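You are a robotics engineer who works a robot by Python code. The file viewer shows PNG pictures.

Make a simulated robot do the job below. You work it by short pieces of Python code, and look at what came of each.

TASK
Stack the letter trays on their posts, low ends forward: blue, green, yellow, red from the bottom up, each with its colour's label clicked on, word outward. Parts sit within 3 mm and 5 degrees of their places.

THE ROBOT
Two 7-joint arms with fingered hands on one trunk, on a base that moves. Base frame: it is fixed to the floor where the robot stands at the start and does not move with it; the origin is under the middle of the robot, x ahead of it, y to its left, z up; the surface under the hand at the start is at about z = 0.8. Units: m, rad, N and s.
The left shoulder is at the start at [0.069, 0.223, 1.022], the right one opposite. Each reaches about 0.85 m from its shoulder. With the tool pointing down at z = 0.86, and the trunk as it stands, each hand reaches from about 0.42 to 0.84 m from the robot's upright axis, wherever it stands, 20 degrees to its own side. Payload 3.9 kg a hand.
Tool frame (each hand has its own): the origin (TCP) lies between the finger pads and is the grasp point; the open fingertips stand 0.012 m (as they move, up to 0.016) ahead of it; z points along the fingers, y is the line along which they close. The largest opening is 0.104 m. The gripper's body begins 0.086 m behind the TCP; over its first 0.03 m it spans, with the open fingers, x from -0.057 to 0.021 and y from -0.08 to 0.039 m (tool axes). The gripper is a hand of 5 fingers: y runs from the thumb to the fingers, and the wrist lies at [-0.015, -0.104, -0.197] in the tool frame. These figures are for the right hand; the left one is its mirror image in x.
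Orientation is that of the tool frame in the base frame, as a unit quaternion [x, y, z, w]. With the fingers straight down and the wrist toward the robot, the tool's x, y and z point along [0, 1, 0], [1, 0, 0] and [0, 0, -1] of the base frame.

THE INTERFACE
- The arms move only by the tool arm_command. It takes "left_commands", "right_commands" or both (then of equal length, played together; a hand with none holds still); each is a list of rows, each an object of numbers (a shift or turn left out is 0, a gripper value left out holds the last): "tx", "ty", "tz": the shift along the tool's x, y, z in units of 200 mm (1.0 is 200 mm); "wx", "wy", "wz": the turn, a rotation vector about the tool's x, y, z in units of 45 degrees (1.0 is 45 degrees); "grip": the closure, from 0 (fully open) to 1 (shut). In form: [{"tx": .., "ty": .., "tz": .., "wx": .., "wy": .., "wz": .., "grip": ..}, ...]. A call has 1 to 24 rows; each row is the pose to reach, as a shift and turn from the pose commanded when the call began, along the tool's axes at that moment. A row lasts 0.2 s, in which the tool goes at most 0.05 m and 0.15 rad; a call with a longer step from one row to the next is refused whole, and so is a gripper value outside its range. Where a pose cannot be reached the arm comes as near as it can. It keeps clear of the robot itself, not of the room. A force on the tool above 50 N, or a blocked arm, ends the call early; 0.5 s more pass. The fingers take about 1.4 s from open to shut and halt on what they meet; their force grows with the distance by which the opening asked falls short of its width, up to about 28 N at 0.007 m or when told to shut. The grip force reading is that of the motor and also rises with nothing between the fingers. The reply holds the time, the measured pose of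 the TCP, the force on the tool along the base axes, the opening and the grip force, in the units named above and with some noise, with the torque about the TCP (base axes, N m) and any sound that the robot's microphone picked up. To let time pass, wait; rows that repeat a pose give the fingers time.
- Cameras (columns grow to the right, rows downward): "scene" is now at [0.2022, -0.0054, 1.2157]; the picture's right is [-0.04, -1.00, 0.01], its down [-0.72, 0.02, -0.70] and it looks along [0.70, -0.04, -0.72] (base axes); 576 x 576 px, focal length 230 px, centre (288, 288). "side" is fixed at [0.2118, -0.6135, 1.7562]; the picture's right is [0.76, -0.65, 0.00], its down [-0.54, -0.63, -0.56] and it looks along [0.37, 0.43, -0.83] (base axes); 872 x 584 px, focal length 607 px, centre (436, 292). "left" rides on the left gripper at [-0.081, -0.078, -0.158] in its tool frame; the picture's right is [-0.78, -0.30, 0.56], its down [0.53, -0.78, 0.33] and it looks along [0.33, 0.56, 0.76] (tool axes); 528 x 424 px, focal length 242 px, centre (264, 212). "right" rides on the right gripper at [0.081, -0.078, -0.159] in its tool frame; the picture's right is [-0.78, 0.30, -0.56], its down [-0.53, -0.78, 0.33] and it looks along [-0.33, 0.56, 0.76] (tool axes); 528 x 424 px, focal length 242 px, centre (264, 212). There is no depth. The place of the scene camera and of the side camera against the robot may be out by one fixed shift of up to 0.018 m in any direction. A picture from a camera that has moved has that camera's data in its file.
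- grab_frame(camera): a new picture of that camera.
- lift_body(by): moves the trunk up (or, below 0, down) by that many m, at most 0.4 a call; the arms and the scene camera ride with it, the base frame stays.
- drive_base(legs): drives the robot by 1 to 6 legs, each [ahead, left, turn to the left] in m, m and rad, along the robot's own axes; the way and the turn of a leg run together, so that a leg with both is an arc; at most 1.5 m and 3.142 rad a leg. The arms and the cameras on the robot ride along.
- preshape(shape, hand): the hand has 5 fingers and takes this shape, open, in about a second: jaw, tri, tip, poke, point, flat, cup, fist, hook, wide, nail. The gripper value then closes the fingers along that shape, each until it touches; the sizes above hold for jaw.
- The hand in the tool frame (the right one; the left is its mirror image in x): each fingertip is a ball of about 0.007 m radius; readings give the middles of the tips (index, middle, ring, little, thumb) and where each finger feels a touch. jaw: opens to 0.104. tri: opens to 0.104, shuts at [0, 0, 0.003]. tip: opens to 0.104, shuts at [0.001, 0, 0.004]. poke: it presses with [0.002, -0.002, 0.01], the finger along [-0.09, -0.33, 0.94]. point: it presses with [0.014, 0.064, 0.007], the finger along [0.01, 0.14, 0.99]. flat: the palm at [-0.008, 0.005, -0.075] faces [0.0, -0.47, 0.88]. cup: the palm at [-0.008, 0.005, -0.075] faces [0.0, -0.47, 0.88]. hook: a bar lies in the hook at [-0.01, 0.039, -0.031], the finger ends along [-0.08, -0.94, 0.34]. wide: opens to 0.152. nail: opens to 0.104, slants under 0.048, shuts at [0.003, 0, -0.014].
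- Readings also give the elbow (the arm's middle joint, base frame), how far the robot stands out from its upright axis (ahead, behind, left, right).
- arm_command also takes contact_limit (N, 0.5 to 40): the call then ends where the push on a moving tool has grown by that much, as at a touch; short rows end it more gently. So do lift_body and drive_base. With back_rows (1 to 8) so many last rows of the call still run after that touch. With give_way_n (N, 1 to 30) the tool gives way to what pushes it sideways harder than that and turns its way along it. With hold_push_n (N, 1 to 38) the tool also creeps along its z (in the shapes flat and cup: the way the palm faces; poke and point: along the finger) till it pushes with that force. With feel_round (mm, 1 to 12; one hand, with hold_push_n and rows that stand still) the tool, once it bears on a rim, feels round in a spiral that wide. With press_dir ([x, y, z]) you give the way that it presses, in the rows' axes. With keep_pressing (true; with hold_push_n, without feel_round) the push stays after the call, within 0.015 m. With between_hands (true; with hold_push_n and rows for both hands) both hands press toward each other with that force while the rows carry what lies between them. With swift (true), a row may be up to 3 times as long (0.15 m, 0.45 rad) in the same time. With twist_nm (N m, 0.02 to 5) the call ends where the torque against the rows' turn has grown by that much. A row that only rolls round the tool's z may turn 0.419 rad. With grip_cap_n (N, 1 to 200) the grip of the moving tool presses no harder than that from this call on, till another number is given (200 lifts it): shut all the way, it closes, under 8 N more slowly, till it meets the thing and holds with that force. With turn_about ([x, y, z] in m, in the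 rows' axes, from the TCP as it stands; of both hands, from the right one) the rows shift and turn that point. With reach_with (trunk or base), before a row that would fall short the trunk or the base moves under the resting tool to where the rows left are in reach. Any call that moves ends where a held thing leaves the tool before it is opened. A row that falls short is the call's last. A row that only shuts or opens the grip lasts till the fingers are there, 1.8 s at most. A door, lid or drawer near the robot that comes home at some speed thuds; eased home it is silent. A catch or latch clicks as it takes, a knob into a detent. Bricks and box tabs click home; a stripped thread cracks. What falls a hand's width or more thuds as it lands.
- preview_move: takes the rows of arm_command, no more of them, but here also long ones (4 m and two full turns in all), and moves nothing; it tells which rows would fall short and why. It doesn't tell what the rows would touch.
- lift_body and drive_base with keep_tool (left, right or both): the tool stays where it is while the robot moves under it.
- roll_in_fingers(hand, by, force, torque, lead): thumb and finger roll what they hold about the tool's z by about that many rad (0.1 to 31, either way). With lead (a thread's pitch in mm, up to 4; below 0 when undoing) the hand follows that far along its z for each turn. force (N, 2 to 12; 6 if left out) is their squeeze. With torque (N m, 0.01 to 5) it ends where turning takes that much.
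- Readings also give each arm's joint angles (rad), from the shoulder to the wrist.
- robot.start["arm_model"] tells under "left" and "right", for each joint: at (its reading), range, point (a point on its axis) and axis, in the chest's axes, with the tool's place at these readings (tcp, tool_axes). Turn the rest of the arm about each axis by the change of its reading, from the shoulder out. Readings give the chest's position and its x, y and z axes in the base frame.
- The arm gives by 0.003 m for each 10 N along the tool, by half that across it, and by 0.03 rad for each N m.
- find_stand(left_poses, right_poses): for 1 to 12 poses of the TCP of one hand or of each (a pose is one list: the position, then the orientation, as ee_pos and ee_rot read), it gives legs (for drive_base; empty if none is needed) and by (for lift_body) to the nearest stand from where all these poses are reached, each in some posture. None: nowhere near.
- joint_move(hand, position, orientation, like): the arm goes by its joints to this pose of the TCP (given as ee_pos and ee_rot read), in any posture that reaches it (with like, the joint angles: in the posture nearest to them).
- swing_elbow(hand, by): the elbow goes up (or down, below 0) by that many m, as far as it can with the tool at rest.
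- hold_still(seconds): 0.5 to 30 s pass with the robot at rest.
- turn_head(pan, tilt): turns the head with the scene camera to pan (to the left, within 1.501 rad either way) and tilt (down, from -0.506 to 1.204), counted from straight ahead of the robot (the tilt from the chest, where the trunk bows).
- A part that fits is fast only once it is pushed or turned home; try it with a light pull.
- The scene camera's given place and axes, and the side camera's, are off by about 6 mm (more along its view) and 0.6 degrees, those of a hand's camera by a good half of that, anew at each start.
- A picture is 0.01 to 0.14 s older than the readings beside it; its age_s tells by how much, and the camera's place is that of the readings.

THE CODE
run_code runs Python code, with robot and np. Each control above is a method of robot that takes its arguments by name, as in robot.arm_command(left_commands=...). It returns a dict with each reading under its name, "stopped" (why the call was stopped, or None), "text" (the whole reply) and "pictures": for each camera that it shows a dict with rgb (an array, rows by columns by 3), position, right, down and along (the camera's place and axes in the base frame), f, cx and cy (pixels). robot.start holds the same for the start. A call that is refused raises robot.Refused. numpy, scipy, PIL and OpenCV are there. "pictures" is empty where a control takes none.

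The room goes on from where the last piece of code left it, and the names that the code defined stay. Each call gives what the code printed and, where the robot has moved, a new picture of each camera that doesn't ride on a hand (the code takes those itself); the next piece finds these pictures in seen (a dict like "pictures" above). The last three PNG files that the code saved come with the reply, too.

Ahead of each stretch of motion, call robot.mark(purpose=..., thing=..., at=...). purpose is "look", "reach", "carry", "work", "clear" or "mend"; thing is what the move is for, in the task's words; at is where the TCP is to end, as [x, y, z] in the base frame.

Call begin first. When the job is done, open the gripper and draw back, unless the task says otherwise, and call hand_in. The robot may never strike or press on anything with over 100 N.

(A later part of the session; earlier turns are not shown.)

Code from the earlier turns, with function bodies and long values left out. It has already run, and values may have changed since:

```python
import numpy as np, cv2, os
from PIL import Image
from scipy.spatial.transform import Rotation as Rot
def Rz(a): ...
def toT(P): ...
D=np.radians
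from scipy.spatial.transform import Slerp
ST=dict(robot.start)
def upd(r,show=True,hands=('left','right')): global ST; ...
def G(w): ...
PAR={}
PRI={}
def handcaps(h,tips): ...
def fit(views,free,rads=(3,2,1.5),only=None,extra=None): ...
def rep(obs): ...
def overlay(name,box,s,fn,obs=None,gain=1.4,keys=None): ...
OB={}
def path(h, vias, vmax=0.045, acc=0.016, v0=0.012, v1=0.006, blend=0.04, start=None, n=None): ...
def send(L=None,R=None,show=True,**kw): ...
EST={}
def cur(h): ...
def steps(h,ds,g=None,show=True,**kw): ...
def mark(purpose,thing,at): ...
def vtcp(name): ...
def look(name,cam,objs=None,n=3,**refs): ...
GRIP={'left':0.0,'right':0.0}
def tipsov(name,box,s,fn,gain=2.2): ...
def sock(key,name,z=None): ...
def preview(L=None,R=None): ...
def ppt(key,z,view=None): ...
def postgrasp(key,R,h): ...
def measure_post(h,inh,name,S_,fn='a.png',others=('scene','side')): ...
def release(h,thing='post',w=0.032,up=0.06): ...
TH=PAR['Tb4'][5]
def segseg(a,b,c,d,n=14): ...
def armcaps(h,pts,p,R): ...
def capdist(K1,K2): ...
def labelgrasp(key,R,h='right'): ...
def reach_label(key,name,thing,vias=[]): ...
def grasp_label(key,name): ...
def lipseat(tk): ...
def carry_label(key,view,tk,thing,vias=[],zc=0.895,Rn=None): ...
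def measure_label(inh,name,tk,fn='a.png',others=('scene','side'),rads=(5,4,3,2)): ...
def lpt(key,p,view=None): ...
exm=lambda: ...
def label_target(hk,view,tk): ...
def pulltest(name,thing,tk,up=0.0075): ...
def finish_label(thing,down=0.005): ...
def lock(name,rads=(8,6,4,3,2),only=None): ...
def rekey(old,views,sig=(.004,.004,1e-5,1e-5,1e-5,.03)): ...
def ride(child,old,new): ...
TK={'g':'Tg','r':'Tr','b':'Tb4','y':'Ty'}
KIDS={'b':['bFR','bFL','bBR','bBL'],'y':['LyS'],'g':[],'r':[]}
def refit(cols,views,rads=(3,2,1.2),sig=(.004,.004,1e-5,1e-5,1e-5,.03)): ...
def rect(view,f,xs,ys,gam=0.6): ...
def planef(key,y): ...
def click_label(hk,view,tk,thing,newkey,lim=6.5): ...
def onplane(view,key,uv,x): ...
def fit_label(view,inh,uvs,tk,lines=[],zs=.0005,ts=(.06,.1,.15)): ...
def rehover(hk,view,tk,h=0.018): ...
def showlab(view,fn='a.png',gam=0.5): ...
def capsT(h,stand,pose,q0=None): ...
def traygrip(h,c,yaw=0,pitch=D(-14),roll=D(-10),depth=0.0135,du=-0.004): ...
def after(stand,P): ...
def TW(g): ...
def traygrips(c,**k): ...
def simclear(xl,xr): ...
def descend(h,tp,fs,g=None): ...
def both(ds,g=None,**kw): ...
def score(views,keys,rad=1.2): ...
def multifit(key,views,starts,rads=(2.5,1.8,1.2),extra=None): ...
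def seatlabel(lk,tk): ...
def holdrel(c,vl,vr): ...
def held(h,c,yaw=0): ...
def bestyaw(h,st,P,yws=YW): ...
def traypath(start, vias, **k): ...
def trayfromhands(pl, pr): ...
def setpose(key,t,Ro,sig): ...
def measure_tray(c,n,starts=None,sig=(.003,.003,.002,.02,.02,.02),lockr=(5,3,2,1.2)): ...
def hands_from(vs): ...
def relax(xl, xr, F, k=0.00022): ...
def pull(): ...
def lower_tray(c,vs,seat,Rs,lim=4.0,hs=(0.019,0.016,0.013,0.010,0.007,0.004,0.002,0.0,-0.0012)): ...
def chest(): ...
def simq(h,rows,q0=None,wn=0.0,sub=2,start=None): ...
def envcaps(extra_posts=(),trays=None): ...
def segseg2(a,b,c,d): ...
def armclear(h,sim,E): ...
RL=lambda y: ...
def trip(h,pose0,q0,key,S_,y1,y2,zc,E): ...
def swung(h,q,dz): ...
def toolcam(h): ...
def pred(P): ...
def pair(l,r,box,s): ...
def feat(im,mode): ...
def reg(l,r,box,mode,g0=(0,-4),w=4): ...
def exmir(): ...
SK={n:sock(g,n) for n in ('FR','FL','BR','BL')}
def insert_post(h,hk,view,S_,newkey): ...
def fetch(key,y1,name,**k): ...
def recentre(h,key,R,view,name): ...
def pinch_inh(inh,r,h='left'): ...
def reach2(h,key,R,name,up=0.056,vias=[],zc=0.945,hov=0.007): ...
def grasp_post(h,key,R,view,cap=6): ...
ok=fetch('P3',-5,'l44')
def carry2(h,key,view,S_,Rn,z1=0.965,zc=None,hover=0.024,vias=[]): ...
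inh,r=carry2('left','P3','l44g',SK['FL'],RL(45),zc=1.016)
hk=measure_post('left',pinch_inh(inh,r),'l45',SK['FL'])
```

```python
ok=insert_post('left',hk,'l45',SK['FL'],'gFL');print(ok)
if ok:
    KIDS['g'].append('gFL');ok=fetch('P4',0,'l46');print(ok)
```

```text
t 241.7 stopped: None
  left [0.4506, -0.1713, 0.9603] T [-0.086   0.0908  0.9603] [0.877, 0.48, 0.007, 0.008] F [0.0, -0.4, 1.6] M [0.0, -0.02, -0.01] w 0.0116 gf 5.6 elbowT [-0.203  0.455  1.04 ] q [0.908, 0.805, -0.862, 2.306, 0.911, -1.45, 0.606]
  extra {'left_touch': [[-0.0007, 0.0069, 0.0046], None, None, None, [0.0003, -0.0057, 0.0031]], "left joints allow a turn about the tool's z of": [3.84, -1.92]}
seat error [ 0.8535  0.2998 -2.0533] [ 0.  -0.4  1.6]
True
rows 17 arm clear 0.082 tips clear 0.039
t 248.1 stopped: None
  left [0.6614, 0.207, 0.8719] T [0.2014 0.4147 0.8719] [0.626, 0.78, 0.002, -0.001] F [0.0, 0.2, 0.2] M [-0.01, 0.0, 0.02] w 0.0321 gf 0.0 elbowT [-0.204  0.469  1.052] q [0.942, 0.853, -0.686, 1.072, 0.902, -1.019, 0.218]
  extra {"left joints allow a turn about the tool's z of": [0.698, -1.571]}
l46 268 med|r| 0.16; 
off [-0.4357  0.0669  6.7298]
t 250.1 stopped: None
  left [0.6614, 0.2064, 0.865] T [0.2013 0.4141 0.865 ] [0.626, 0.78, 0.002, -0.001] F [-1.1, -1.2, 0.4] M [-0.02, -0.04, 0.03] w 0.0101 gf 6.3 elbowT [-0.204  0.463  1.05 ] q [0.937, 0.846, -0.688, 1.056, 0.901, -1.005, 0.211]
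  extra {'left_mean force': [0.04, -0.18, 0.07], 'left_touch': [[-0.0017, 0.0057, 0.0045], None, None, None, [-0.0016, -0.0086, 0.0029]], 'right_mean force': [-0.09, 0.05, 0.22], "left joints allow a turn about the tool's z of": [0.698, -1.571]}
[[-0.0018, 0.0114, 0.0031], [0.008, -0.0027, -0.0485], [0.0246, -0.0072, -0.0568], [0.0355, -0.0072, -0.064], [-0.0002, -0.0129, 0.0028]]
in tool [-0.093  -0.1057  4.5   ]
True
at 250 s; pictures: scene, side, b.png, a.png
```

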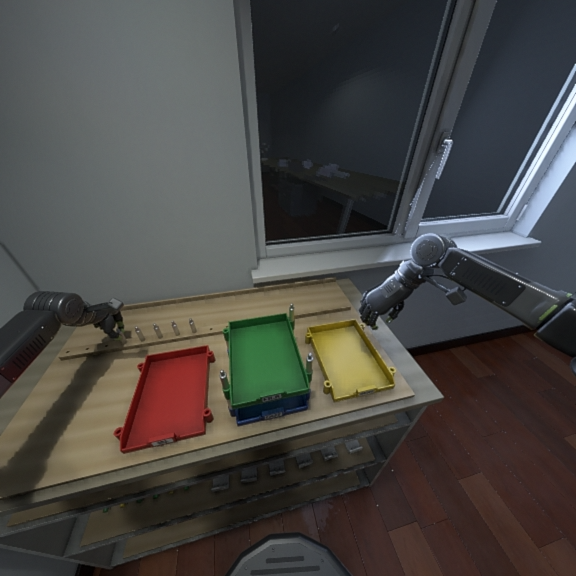

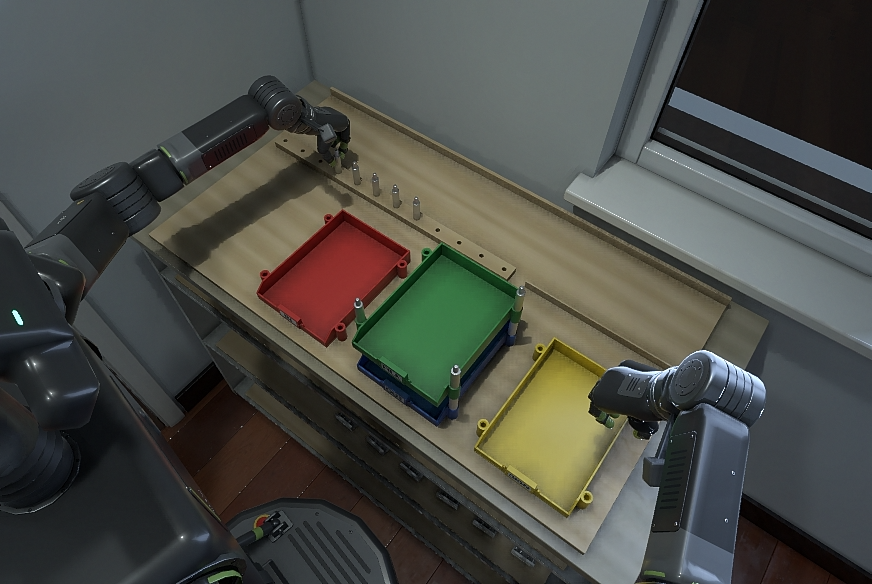

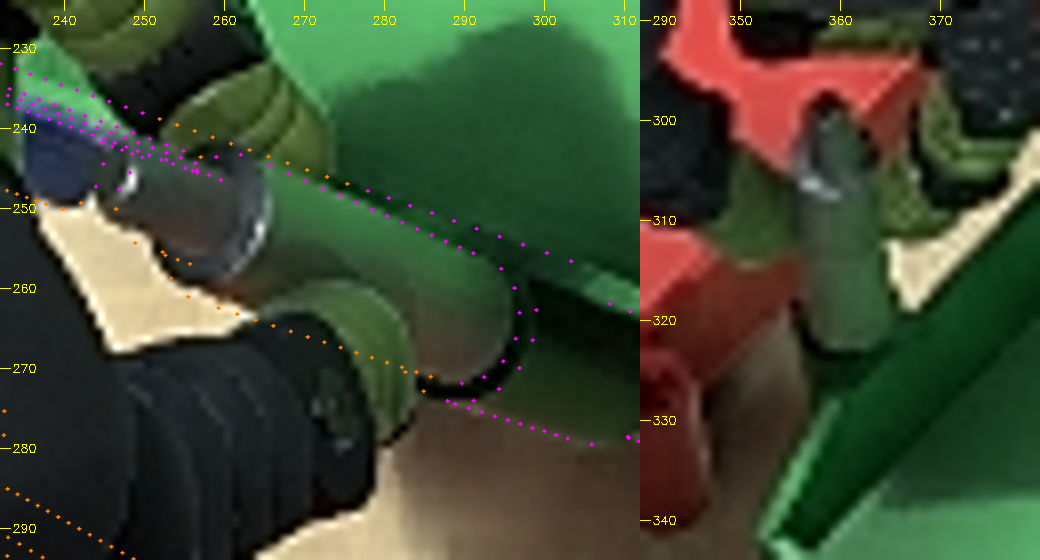

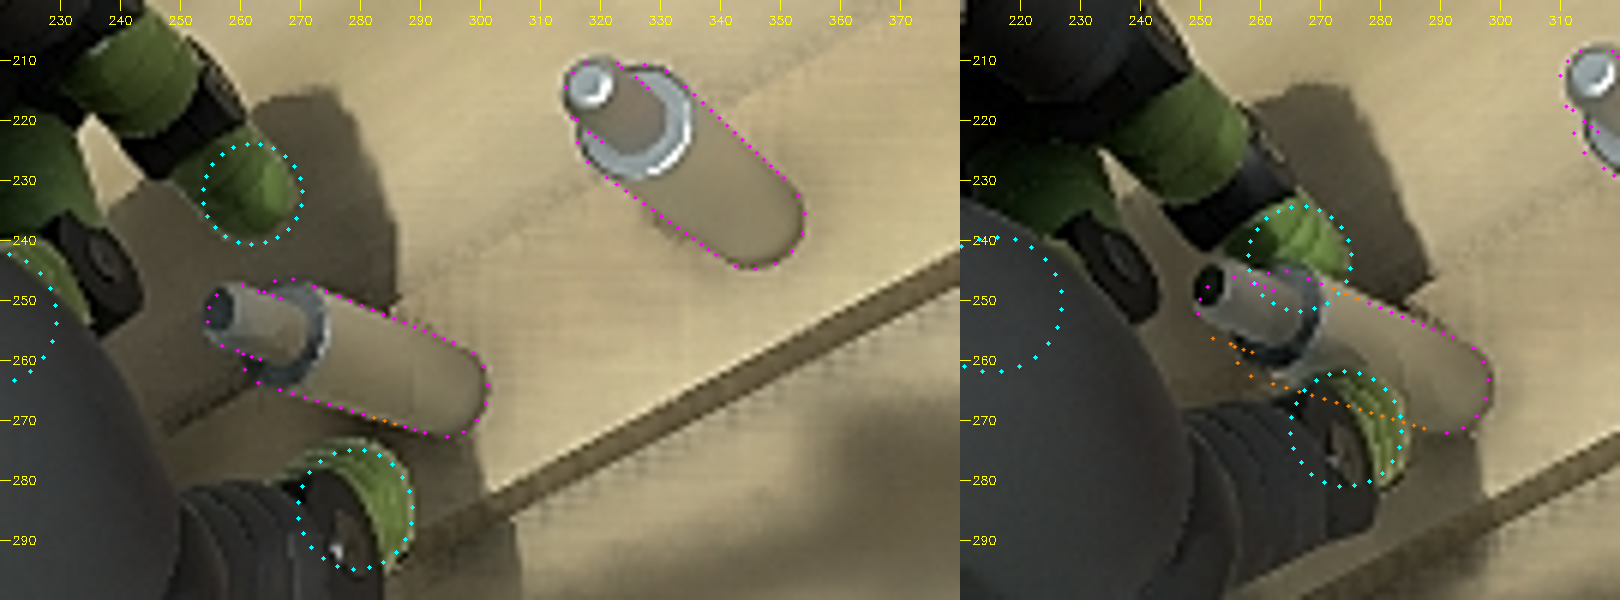

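```python
inh,r=carry2('left','P4','l46g',SK['BL'],RL(45),z1=0.975,zc=1.014)
hk=measure_post('left',pinch_inh(inh,r),'l47',SK['BL'])
```

```text
rows 15 arm clear 0.101 post clear 0.037 every row is in reach
t 254.1 stopped: None
  left [0.6176, -0.1311, 0.9895] T [0.0857 0.094  0.9895] [0.877, 0.48, -0.003, 0.002] F [-0.9, 0.6, -0.5] M [-0.03, -0.01, -0.02] w 0.0078 gf 2.9 elbowT [-0.153  0.397  1.068] q [1.127, 0.623, -0.829, 1.634, 1.075, -1.367, 0.159]
  extra {'left_touch': [[-0.0012, 0.0062, 0.0038], None, None, None, [-0.0015, -0.0074, 0.0035]], "left joints allow a turn about the tool's z of": [1.745, -2.967]}
l47 42 med|r| 0.20; scenel47 40 med|r| 0.41; sidel47 41 med|r| 0.34; 
tip-socket [-2.3875  3.7981 11.0749] axis [ 0.0613 -0.0172  0.998 ] sd [0.2331 0.1436 0.3445 3.7176 5.916  0.1   ] in tool [-1.4069 -0.1149  4.5   ] [-0.1791  0.125  38.6994]
at 254 s; pictures: scene, side, a.png
```

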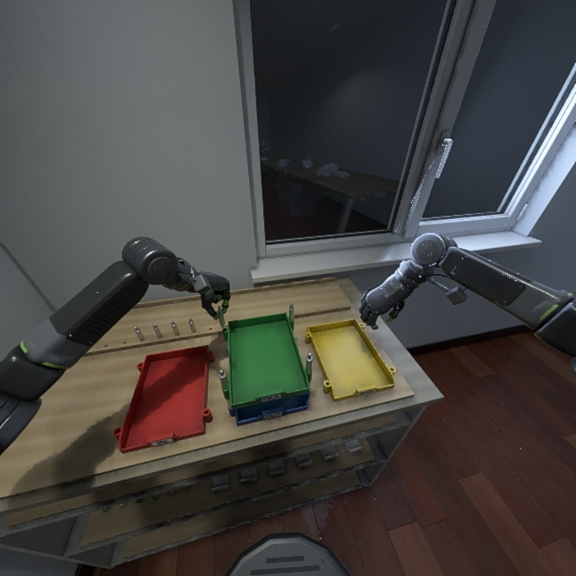

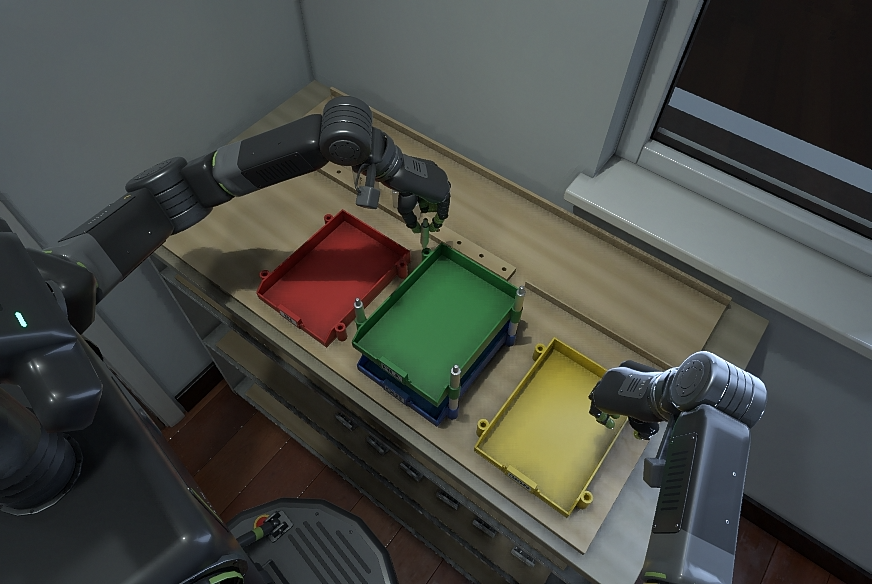

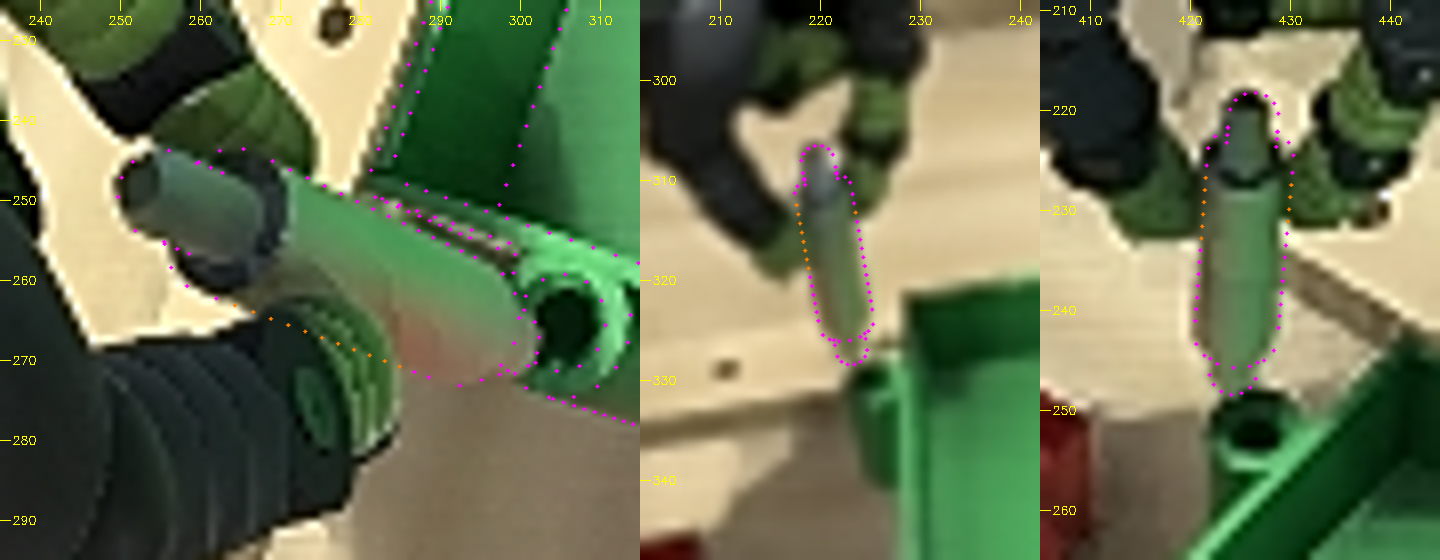

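```python
ok=insert_post('left',hk,'l47',SK['BL'],'gBL');print(ok)
```

```text
t 256.3 stopped: None
  left [0.6151, -0.1364, 0.9656] T [0.0821 0.0894 0.9656] [0.877, 0.48, 0.022, 0.025] F [0.2, 0.4, 2.2] M [0.03, 0.0, 0.0] w 0.0078 gf 2.3 elbowT [-0.169  0.406  1.046] q [1.047, 0.646, -0.831, 1.693, 1.005, -1.267, 0.178]
  extra {'left_touch': [[-0.0017, 0.0061, 0.0035], None, None, None, [-0.0015, -0.0077, 0.0037]], "left joints allow a turn about the tool's z of": [2.094, -3.142]}
seat error [-0.8614 -1.7534  0.0337] [0.2 0.4 2.2]
True
at 256 s; pictures: scene, side, b.png
```

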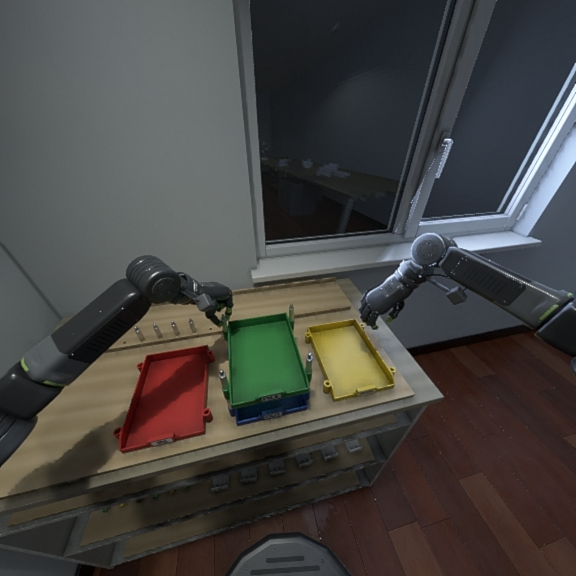

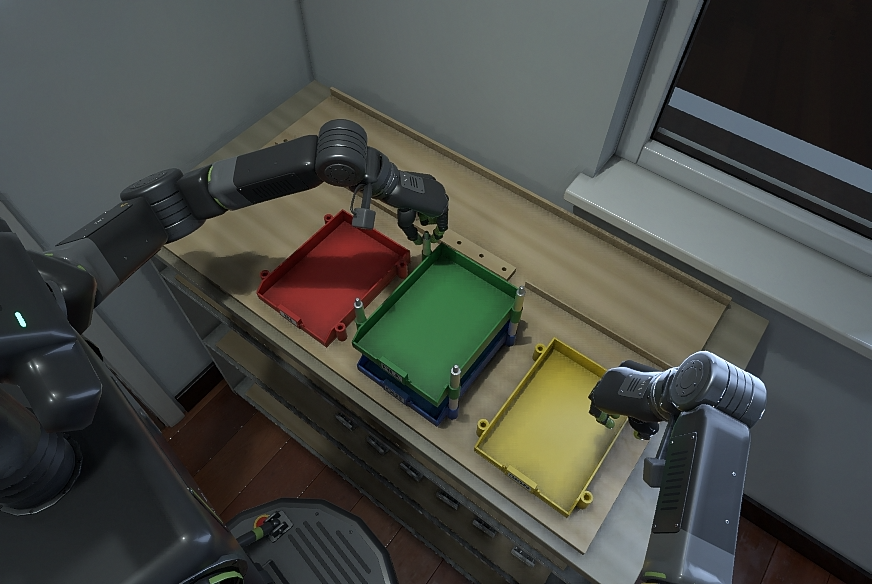

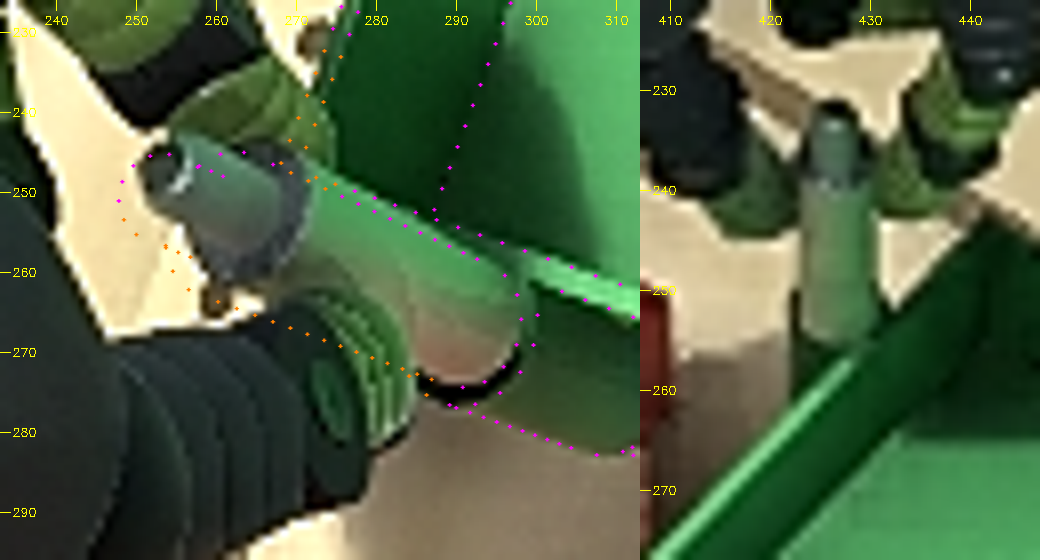

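```python
KIDS['g'].append('gBL');E=envcaps();qy=PAR[TK['y']];cy=toT(qy[:3]);yy=qy[5]-TH
Es=[e for e in E if e[0][2]>0.845 and abs(toT(e[0])[1])<0.12]
pose=cur('left')
def handcl(h,p,R,E,w=0.014):
    m=np.array([1,1,1.]) if h=='right' else np.array([-1,1,1.]);tips=np.array([[0.006,.007+w,.004],[-.011,.007+w,.004],[-.027,.008+w,0],[-.042,.01+w,-.012],[0,-.008-w,.003]])*m
    K=[(p+R@a,p+R@b,r) for a,b,r in handcaps(h,tips)];return K,min(segseg2(a,b,c,d)-r-s for a,b,r in K for c,d,s in E)
for dz in (0,0.06,0.1):
  q=swung('left',ST['left_joint angles'],dz)
  for pit,roll,du,prr in ((-14,-10,-.004,-14),(-20,-10,-.004,-10),(-24,-10,-.004,-8),(-20,0,-.004,-10),(-24,0,-.004,-8),(-20,8,-.004,-10),(-24,8,-.004,-8)):
    gl=TW(traygrip('left',cy,yy,D(pit),D(roll),0.0125,du));gr=TW(traygrip('right',cy,yy,D(prr),D(-10),0.0125,du))
    x=path('left',[(np.r_[pose[0][:2],1.035],pose[1],None),(np.r_[gl[0][:2],1.035],gl[1],None),(gl[0],None,None)],start=pose)
    sm=simq('left',x,q,start=pose,sub=1);c=armclear('left',sm[-5:],Es).min(0)
    K,hc=handcl('left',*gl,Es);K2,_=handcl('right',*gr,Es);s2=simq('right',[gr],sub=4)[-1]
    hh=capdist(K+armcaps('left',sm[-1][2],*gl)[-6:],K2+armcaps('right',s2[2],*gr)[-6:])
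    print(dz,pit,roll,'margin %.2f'%min(a[1] for a in sm),c.round(3),'hand %.3f hands %.3f'%(hc,hh),sm[-1][0].round(2),toT(sm[-1][2][3]).round(2))
```

```text
0 -14 -10 margin 0.33 [0.064 0.049 0.023 0.029 0.004 0.017 0.031] hand 0.031 hands 0.042 [ 1.16 -0.06 -1.24  1.05  1.03 -1.2  -0.45] [-0.15  0.17  1.05]
0 -20 -10 margin 0.26 [0.059 0.044 0.038 0.039 0.018 0.033 0.043] hand 0.041 hands 0.042 [ 1.21 -0.14 -1.28  0.94  1.03 -1.27 -0.46] [-0.15  0.15  1.06]
0 -24 -10 margin 0.21 [0.061 0.046 0.041 0.046 0.028 0.044 0.051] hand 0.045 hands 0.042 [ 1.23 -0.2  -1.3   0.85  1.04 -1.3  -0.48] [-0.15  0.13  1.07]
0 -20 0 margin 0.18 [0.062 0.047 0.048 0.036 0.025 0.043 0.042] hand 0.041 hands 0.045 [ 1.23 -0.22 -1.2   0.7   1.16 -1.31 -0.56] [-0.16  0.12  1.07]
0 -24 0 margin 0.11 [0.073 0.058 0.053 0.043 0.036 0.054 0.05 ] hand 0.045 hands 0.044 [ 1.27 -0.29 -1.22  0.58  1.15 -1.34 -0.59] [-0.16  0.1   1.08]
0 -20 8 margin 0.07 [0.081 0.066 0.043 0.018 0.039 0.057 0.028] hand 0.028 hands 0.048 [ 1.29 -0.33 -1.13  0.39  1.25 -1.34 -0.69] [-0.17  0.09  1.09]
0 -24 8 margin -0.04 [0.103 0.088 0.052 0.027 0.049 0.067 0.037] hand 0.037 hands 0.047 [ 1.36 -0.4  -1.39  0.25  1.49 -1.32 -0.71] [-0.18  0.07  1.11]
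0.06 -14 -10 margin 0.36 [0.082 0.067 0.043 0.029 0.004 0.017 0.031] hand 0.031 hands 0.042 [ 1.29 -0.04 -1.47  1.05  1.23 -1.08 -0.38] [-0.13  0.18  1.08]
0.06 -20 -10 margin 0.28 [0.078 0.063 0.047 0.039 0.018 0.033 0.043] hand 0.041 hands 0.042 [ 1.32 -0.12 -1.5   0.94  1.24 -1.15 -0.4 ] [-0.14  0.15  1.09]
0.06 -24 -10 margin 0.22 [0.078 0.063 0.047 0.046 0.028 0.044 0.051] hand 0.045 hands 0.042 [ 1.34 -0.18 -1.52  0.85  1.25 -1.2  -0.43] [-0.14  0.13  1.1 ]
0.06 -20 0 margin 0.21 [0.076 0.061 0.06  0.036 0.025 0.043 0.042] hand 0.041 hands 0.045 [ 1.32 -0.2  -1.43  0.7   1.39 -1.22 -0.53] [-0.15  0.13  1.09]
0.06 -24 0 margin 0.13 [0.082 0.067 0.058 0.043 0.036 0.054 0.05 ] hand 0.045 hands 0.044 [ 1.34 -0.27 -1.45  0.58  1.39 -1.27 -0.56] [-0.16  0.11  1.1 ]
0.06 -20 8 margin 0.09 [0.087 0.072 0.043 0.018 0.039 0.057 0.028] hand 0.028 hands 0.048 [ 1.33 -0.32 -1.37  0.39  1.5  -1.29 -0.68] [-0.16  0.09  1.1 ]
0.06 -24 8 margin -0.04 [0.103 0.088 0.052 0.027 0.049 0.067 0.037] hand 0.037 hands 0.047 [ 1.37 -0.39 -1.5   0.27  1.61 -1.3  -0.7 ] [-0.17  0.07  1.11]
0.1 -14 -10 margin 0.37 [0.099 0.084 0.049 0.029 0.004 0.017 0.031] hand 0.031 hands 0.042 [ 1.38 -0.04 -1.63  1.05  1.37 -0.98 -0.35] [-0.13  0.18  1.11]
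0.1 -20 -10 margin 0.28 [0.094 0.079 0.051 0.039 0.018 0.033 0.043] hand 0.041 hands 0.042 [ 1.4  -0.12 -1.66  0.94  1.39 -1.07 -0.38] [-0.13  0.15  1.11]
0.1 -24 -10 margin 0.22 [0.093 0.078 0.051 0.046 0.028 0.044 0.051] hand 0.045 hands 0.042 [ 1.41 -0.18 -1.67  0.85  1.41 -1.13 -0.41] [-0.14  0.13  1.12]
0.1 -20 0 margin 0.21 [0.087 0.072 0.062 0.036 0.025 0.043 0.042] hand 0.041 hands 0.045 [ 1.38 -0.19 -1.58  0.7   1.55 -1.16 -0.52] [-0.14  0.13  1.11]
0.1 -24 0 margin 0.13 [0.091 0.076 0.062 0.043 0.036 0.054 0.05 ] hand 0.045 hands 0.044 [ 1.39 -0.27 -1.6   0.58  1.55 -1.22 -0.56] [-0.15  0.11  1.11]
0.1 -20 8 margin 0.09 [0.091 0.076 0.043 0.018 0.039 0.057 0.028] hand 0.028 hands 0.048 [ 1.37 -0.31 -1.52  0.39  1.66 -1.25 -0.68] [-0.16  0.09  1.11]
0.1 -24 8 margin -0.04 [0.103 0.088 0.052 0.027 0.049 0.067 0.037] hand 0.037 hands 0.047 [ 1.38 -0.39 -1.56  0.28  1.67 -1.29 -0.7 ] [-0.17  0.07  1.11]
at 256 s; pictures: none, as the robot has not moved
```

```python
release('left')
def grips_y():
    q=PAR[TK['y']];c=toT(q[:3]);y=q[5]-TH
    return {'left':TW(traygrip('left',c,y,D(-20),D(-8),0.0118)),'right':TW(traygrip('right',c,y,D(-11),D(-10),0.0125))}
TY=grips_y();p,R=cur('left');mark('reach','yellow tray',TY['left'][0])
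xl=path('left',[(np.r_[p[:2],1.03],R,None),(np.r_[TY['left'][0][:2],1.015],TY['left'][1],None),(np.r_[TY['left'][0][:2],0.978],None,None)],v0=0.008,blend=0.035)
xr=path('right',[(np.r_[TY['right'][0][:2],0.88],TY['right'][1],None)],n=len(xl)-3)
xr+= [xr[-1]]*(len(xl)-len(xr))
E=envcaps();sm=simq('left',xl);print(len(xl),preview(L=[a[:2] for a in xl],R=[a[:2] for a in xr])[:25],armclear('left',sm,E).min(0))
print([round(min(segseg2(a[0]+a[1]@[0,-.024,.004],a[0]+a[1]@[0,.024,.004],c_,d_)-s_-0.008 for c_,d_,s_ in E),3) for a in xl])
r=send(L=xl,R=xr)
r=upd(robot.preshape(shape='jaw',hand='left'),False);EST.clear();GRIP['left']=0.0
look('l48','left',n=3);look('r48','right',n=3);look('side48','side',n=3);look('scene48','scene',n=3)
for v in ('l48','r48','scene48'): obs=lock(v,(4,2,1.2));rep(obs)
Image.fromarray(np.hstack([overlay('l48',(100,0,528,424),2,None),overlay('r48',(0,0,428,424),2,None)])).save('a.png')
```

```text
13 every row is in reach
lef [0.1063 0.0913 0.1117 0.1122 0.1247 0.1427 0.0877]
[np.float64(-0.013), np.float64(-0.001), np.float64(0.025), np.float64(0.041), np.float64(0.064), np.float64(0.056), np.float64(0.041), np.float64(0.049), np.float64(0.065), np.float64(0.076), np.float64(0.081), np.float64(0.072), np.float64(0.064)]
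t 261.8 stopped: None
  left [0.5834, -0.3982, 0.9743] T [-0.0053 -0.1594  0.9743] [0.978, 0.092, 0.049, -0.18] F [0.0, -0.7, 0.4] M [0.03, 0.01, 0.04] w 0.0304 gf 0.1 elbowT [-0.125  0.155  1.156] q [1.511, -0.103, -1.349, 1.016, 1.349, -1.395, -0.367]
  right [0.6199, -0.5588, 0.8806] T [-0.0043 -0.3241  0.8806] [-0.114, 0.985, -0.086, 0.099] F [-0.2, -0.1, 0.2] M [0.01, 0.01, 0.01] w 0.0263 gf 0.1 elbowT [-0.321 -0.434  1.119] q [1.316, 0.805, -1.356, 1.227, 1.806, -1.272, -1.492]
  extra {"left joints allow a turn about the tool's z of": [0.524, -1.745], "right joints allow a turn about the tool's z of": [2.793, -1.745]}
l48 824 med|r| 0.16; 
r48 723 med|r| 0.28; 
scene48 955 med|r| 0.26;
at 265 s; pictures: scene, side, a.png
```

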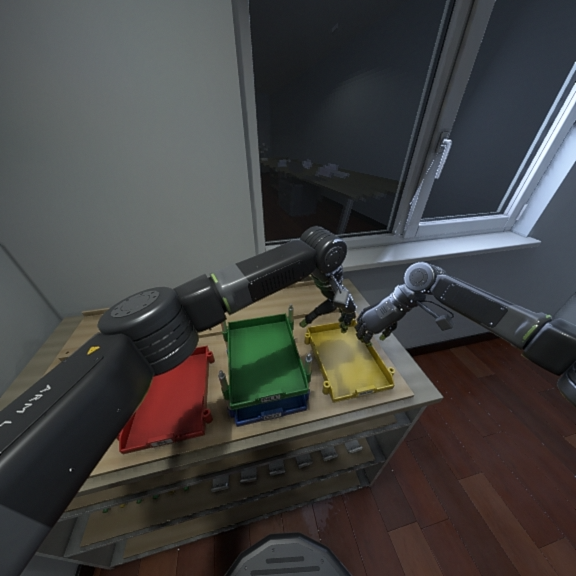

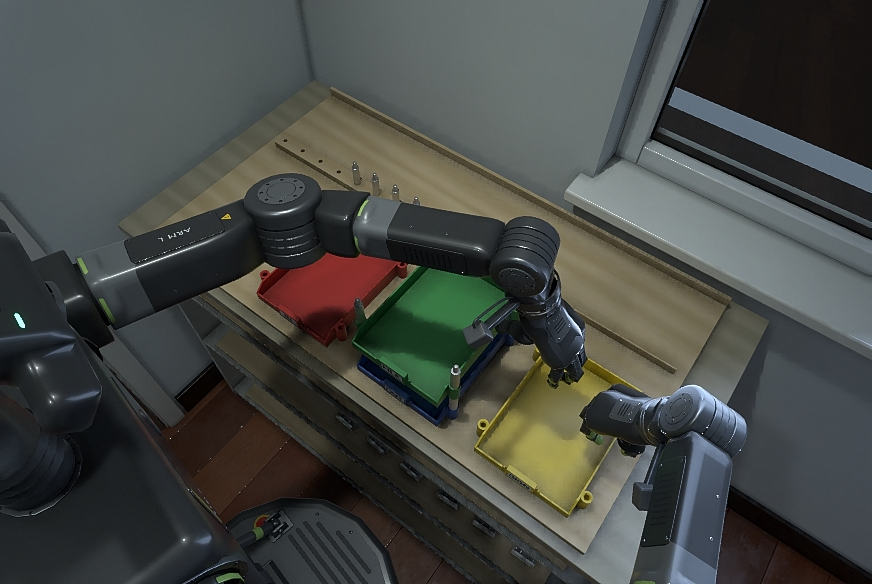

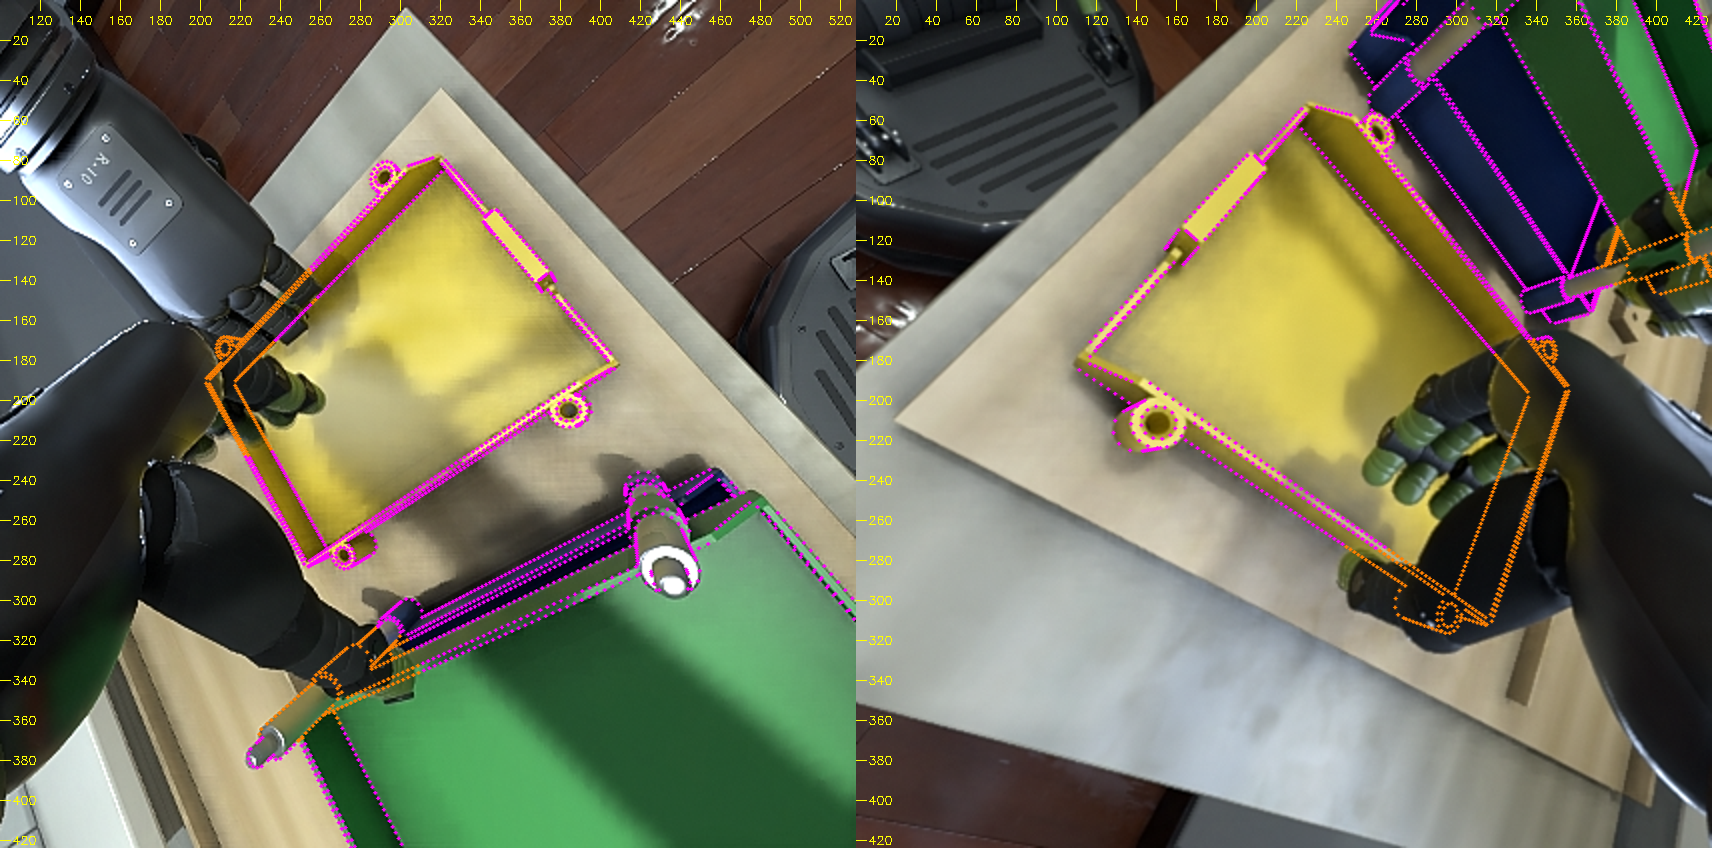

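```python
def checkposts(keys,views,tk):
    for k in keys: PRI[k]=(PRI[k][0],np.array([.0007,.0007,.002,.04,.04,1e-4]))
    obs,sd=fit(views,keys,(1.5,1.2),only=keys)
    for k in keys: print(k,'base-socket',((PAR[k][:3]-sock(tk,k[1:]))*1000).round(1),'top-socket',((ppt(k,0.058)-sock(tk,k[1:]))*1000).round(1),'sd z %.1f'%(sd[k][2]*1000),sum(len(o['w']) for o in obs if o['key']==k))
checkposts(['gFR','gBR','gFL','gBL'],['l48','side48','scene48','r48'],TK['g'])
EST['left']=vtcp('l48');EST['right']=vtcp('r48');TY=grips_y()
def drop(h,tp,zs,g):
    p,R=cur(h);pg,Rg=tp;sl=Slerp([0,1],Rot.from_matrix([R,Rg]));out=[]
    for i,z in enumerate(zs):
        k=min(1,(i+1)/3);out.append((np.r_[p[:2]+(pg[:2]-p[:2])*k,pg[2]+z],sl(k).as_matrix(),g))
    return out
hl=cur('left')[0][2]-TY['left'][0][2];hr=cur('right')[0][2]-TY['right'][0][2]
zl=0.007+(hl-0.007)*np.array([.97,.92,.85,.76,.65,.51,.36,.22,.1,.03,0]);zr=0.007+(hr-0.007)*np.array([.97,.92,.85,.76,.65,.51,.36,.22,.1,.03,0])
xl=drop('left',TY['left'],zl,G(0.027));xr=drop('right',TY['right'],zr,None)
print(armclear('left',simq('left',xl),Es).min(0),preview(L=[a[:2] for a in xl],R=[a[:2] for a in xr])[:25])
r=send(L=xl,R=xr,contact_limit=None) if False else send(L=xl,R=xr)
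look('r49','right',n=3);look('l49','left',n=3)
for v,h in (('r49','right'),('l49','left')): obs=lock(v,(4,2,1.2));rep(obs);print(h,'off',(Rz(-TH)@(vtcp(v)[0]-TY[h][0])*1000).round(1),'read',(Rz(-TH)@(cur(h)[0]-TY[h][0])*1000).round(1))
a=tipsov('l49',(170,130,400,330),4,None,gain=1.3);b=tipsov('r49',(130,130,360,330),4,None,gain=1.3);Image.fromarray(np.hstack([a,b])).save('a.png')
```

```text
gFR base-socket [0.1 0.1 1.1] top-socket [-0.1  0.  59.1] sd z 0.5 115
gBR base-socket [-0.1 -0.5  0.2] top-socket [ 0.6 -0.1 58.2] sd z 0.6 46
gFL base-socket [0.2 0.3 0.3] top-socket [ 0.5  0.5 58.3] sd z 0.8 63
gBL base-socket [ 0.2 -0.  -0. ] top-socket [ 0.2  0.  58. ] sd z 2.0 5
[0.078  0.063  0.0559 0.0455 0.022  0.0387 0.0488] every row is in reach
lef
t 269.4 stopped: None
  left [0.5863, -0.3974, 0.8464] T [-0.0023 -0.1593  0.8464] [0.978, 0.092, 0.052, -0.18] F [0.2, 0.2, 0.3] M [-0.04, -0.02, 0.0] w 0.0275 gf 0.0 elbowT [-0.136  0.152  1.108] q [1.379, -0.12, -1.576, 0.927, 1.363, -1.131, -0.398]
  right [0.6203, -0.5576, 0.8463] T [-0.0036 -0.323   0.8463] [-0.118, 0.984, -0.085, 0.099] F [0.8, 0.3, -0.1] M [0.0, -0.01, 0.01] w 0.0263 gf 0.0 elbowT [-0.324 -0.427  1.104] q [1.258, 0.782, -1.354, 1.183, 1.796, -1.232, -1.545]
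  extra {"left joints allow a turn about the tool's z of": [0.349, -1.571], "right joints allow a turn about the tool's z of": [2.967, -1.745]}
r49 453 med|r| 0.26; 
right off [ 0.7 -0.6  7.2] read [ 0.6 -0.1  7.6]
l49 695 med|r| 0.32; 
left off [ 1.4 -0.3  7.5] read [ 1.3 -1.7  7.1]
at 269 s; pictures: scene, side, a.png
```

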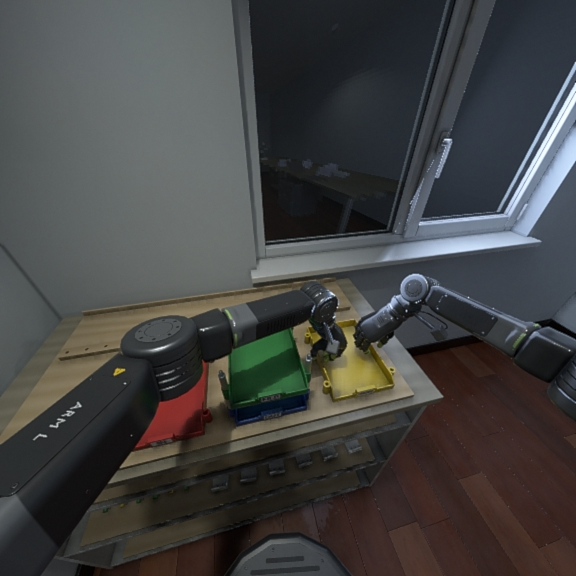

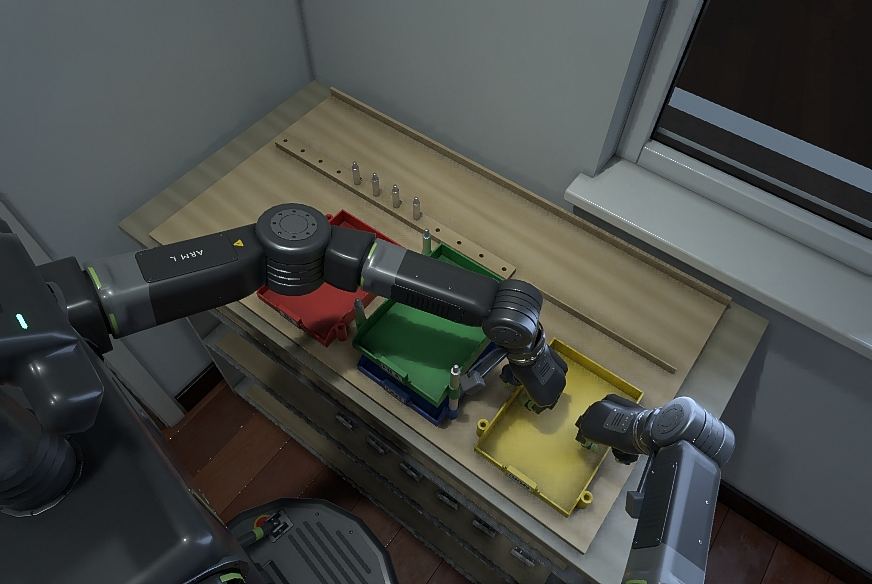

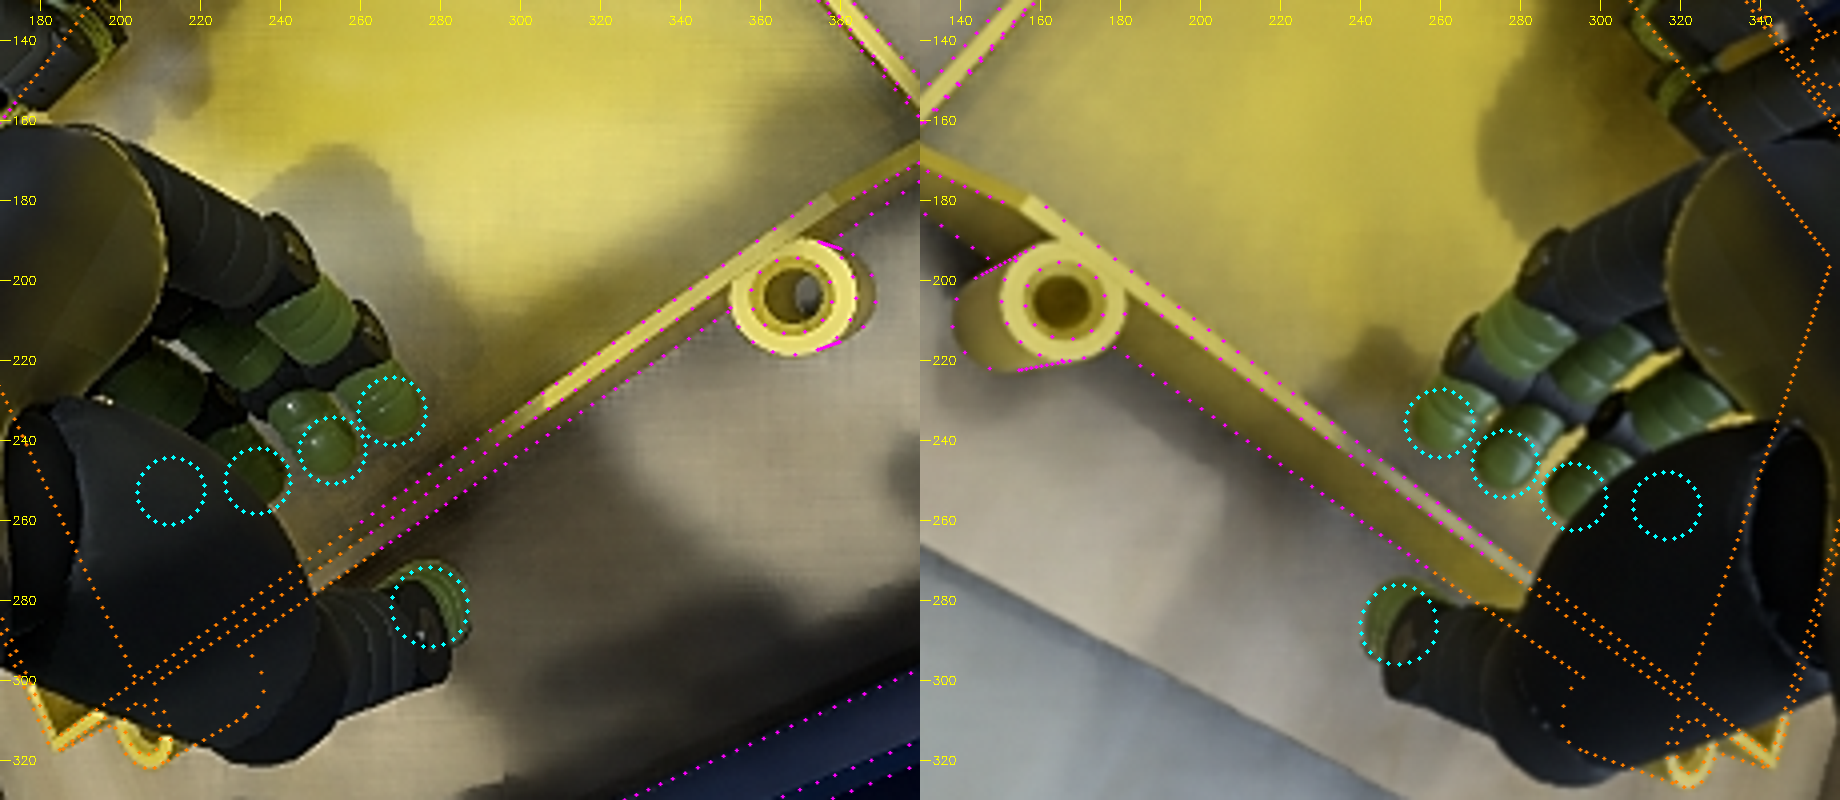

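```python
def close_on_tray(c,TY,vl,vr,n):
    EST['left']=vtcp(vl);EST['right']=vtcp(vr);ev=Rz(TH)[:,1];X={}
    for h,sg in (('left',-1),('right',1)):
        p,R=cur(h);pg=TY[h][0]+sg*0.0007*ev;X[h]=[(np.r_[pg[:2],pg[2]+f*(p[2]-pg[2])],R,None) for f in (0.35,0)]
    send(L=X['left'],R=X['right'],show=False)
    r=both([(0,0,0)],1.0,grip_cap_n=10)
    vs=['l'+n,'r'+n,'side'+n,'scene'+n]
    for v,cam in zip(vs,('left','right','side','scene')): look(v,cam,n=3)
    lk='L'+c+'S';static=[k for k in OB if k not in (TK[c],lk)]
    for v in (vs[0],vs[1],vs[3]): lock(v,(3,2,1.2),only=static)
    TK[c]=k=rekey(TK[c],vs,(.004,.004,.0005,.004,.004,.03))
    multifit(k,vs,[np.r_[ev*a,0,0,b] for a in (-0.002,0,0.002) for b in (-0.01,0.01)]);seatlabel(lk,k)
    obs,sd=fit(vs,[k,'v_'+vs[0],'v_'+vs[1],'v_'+vs[3]],(1.5,1.2),only=static+[k]);rep(obs);seatlabel(lk,k);print('moved',(PAR[k]-PRI[k][0])*1000)
    a=tipsov(vs[0],(170,130,400,330),4,None,gain=1.3);b=tipsov(vs[1],(130,130,360,330),4,None,gain=1.3);Image.fromarray(np.hstack([a,b])).save('a.png')
    return vs
vs=close_on_tray('y',TY,'l49','r49','50');HR=holdrel('y',vs[0],vs[1]);print(HR['left'][0],HR['right'][0])
```

```text
t 272.2 stopped: None
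  left [0.5852, -0.3993, 0.8407] T [-0.0038 -0.1609  0.8407] [0.978, 0.093, 0.052, -0.179] F [0.9, -2.2, 0.3] M [-0.06, -0.03, -0.04] w 0.0 gf 10.0 elbowT [-0.136  0.152  1.108] q [1.367, -0.122, -1.58, 0.922, 1.354, -1.117, -0.4]
  right [0.6189, -0.5563, 0.839] T [-0.0047 -0.3215  0.839 ] [-0.121, 0.984, -0.084, 0.099] F [-0.7, 2.7, 0.4] M [0.0, 0.02, 0.07] w 0.0012 gf 10.3 elbowT [-0.326 -0.429  1.097] q [1.244, 0.78, -1.354, 1.185, 1.792, -1.22, -1.55]
  extra {'left_mean force': [0.42, -0.98, -0.04], 'left_touch': [[-0.0057, -0.0012, 0.0058], [0.0105, -0.0021, 0.0047], [0.0269, -0.0039, 0.0031], None, [-0.0003, -0.0069, -0.0008]], 'right_mean force': [-0.33, 0.67, -0.14], 'right_touch': [[0.0063, 0.0017, 0.005], [-0.0116, 0.0015, 0.0054], [-0.0278, -0.0009, 0.0014], None, [-0.0001, -0.0024, 0.0013]], "left joints allow a turn about the tool's z of": [0.349, -1.571], "right joints allow a turn about the tool's z of": [2.967, -1.745]}
scores [471, 370, 631, 432, 677, 654]
l50 638 med|r| 0.26; r50 367 med|r| 0.30; side50 952 med|r| 0.17; scene50 598 med|r| 0.26; 
moved [-0.0612  1.8639  0.1499 -5.9129  1.7656 -7.3809]
[-0.0052  0.0796  0.0249] [-0.0051 -0.0827  0.0235]
at 272 s; pictures: scene, side, a.png
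```

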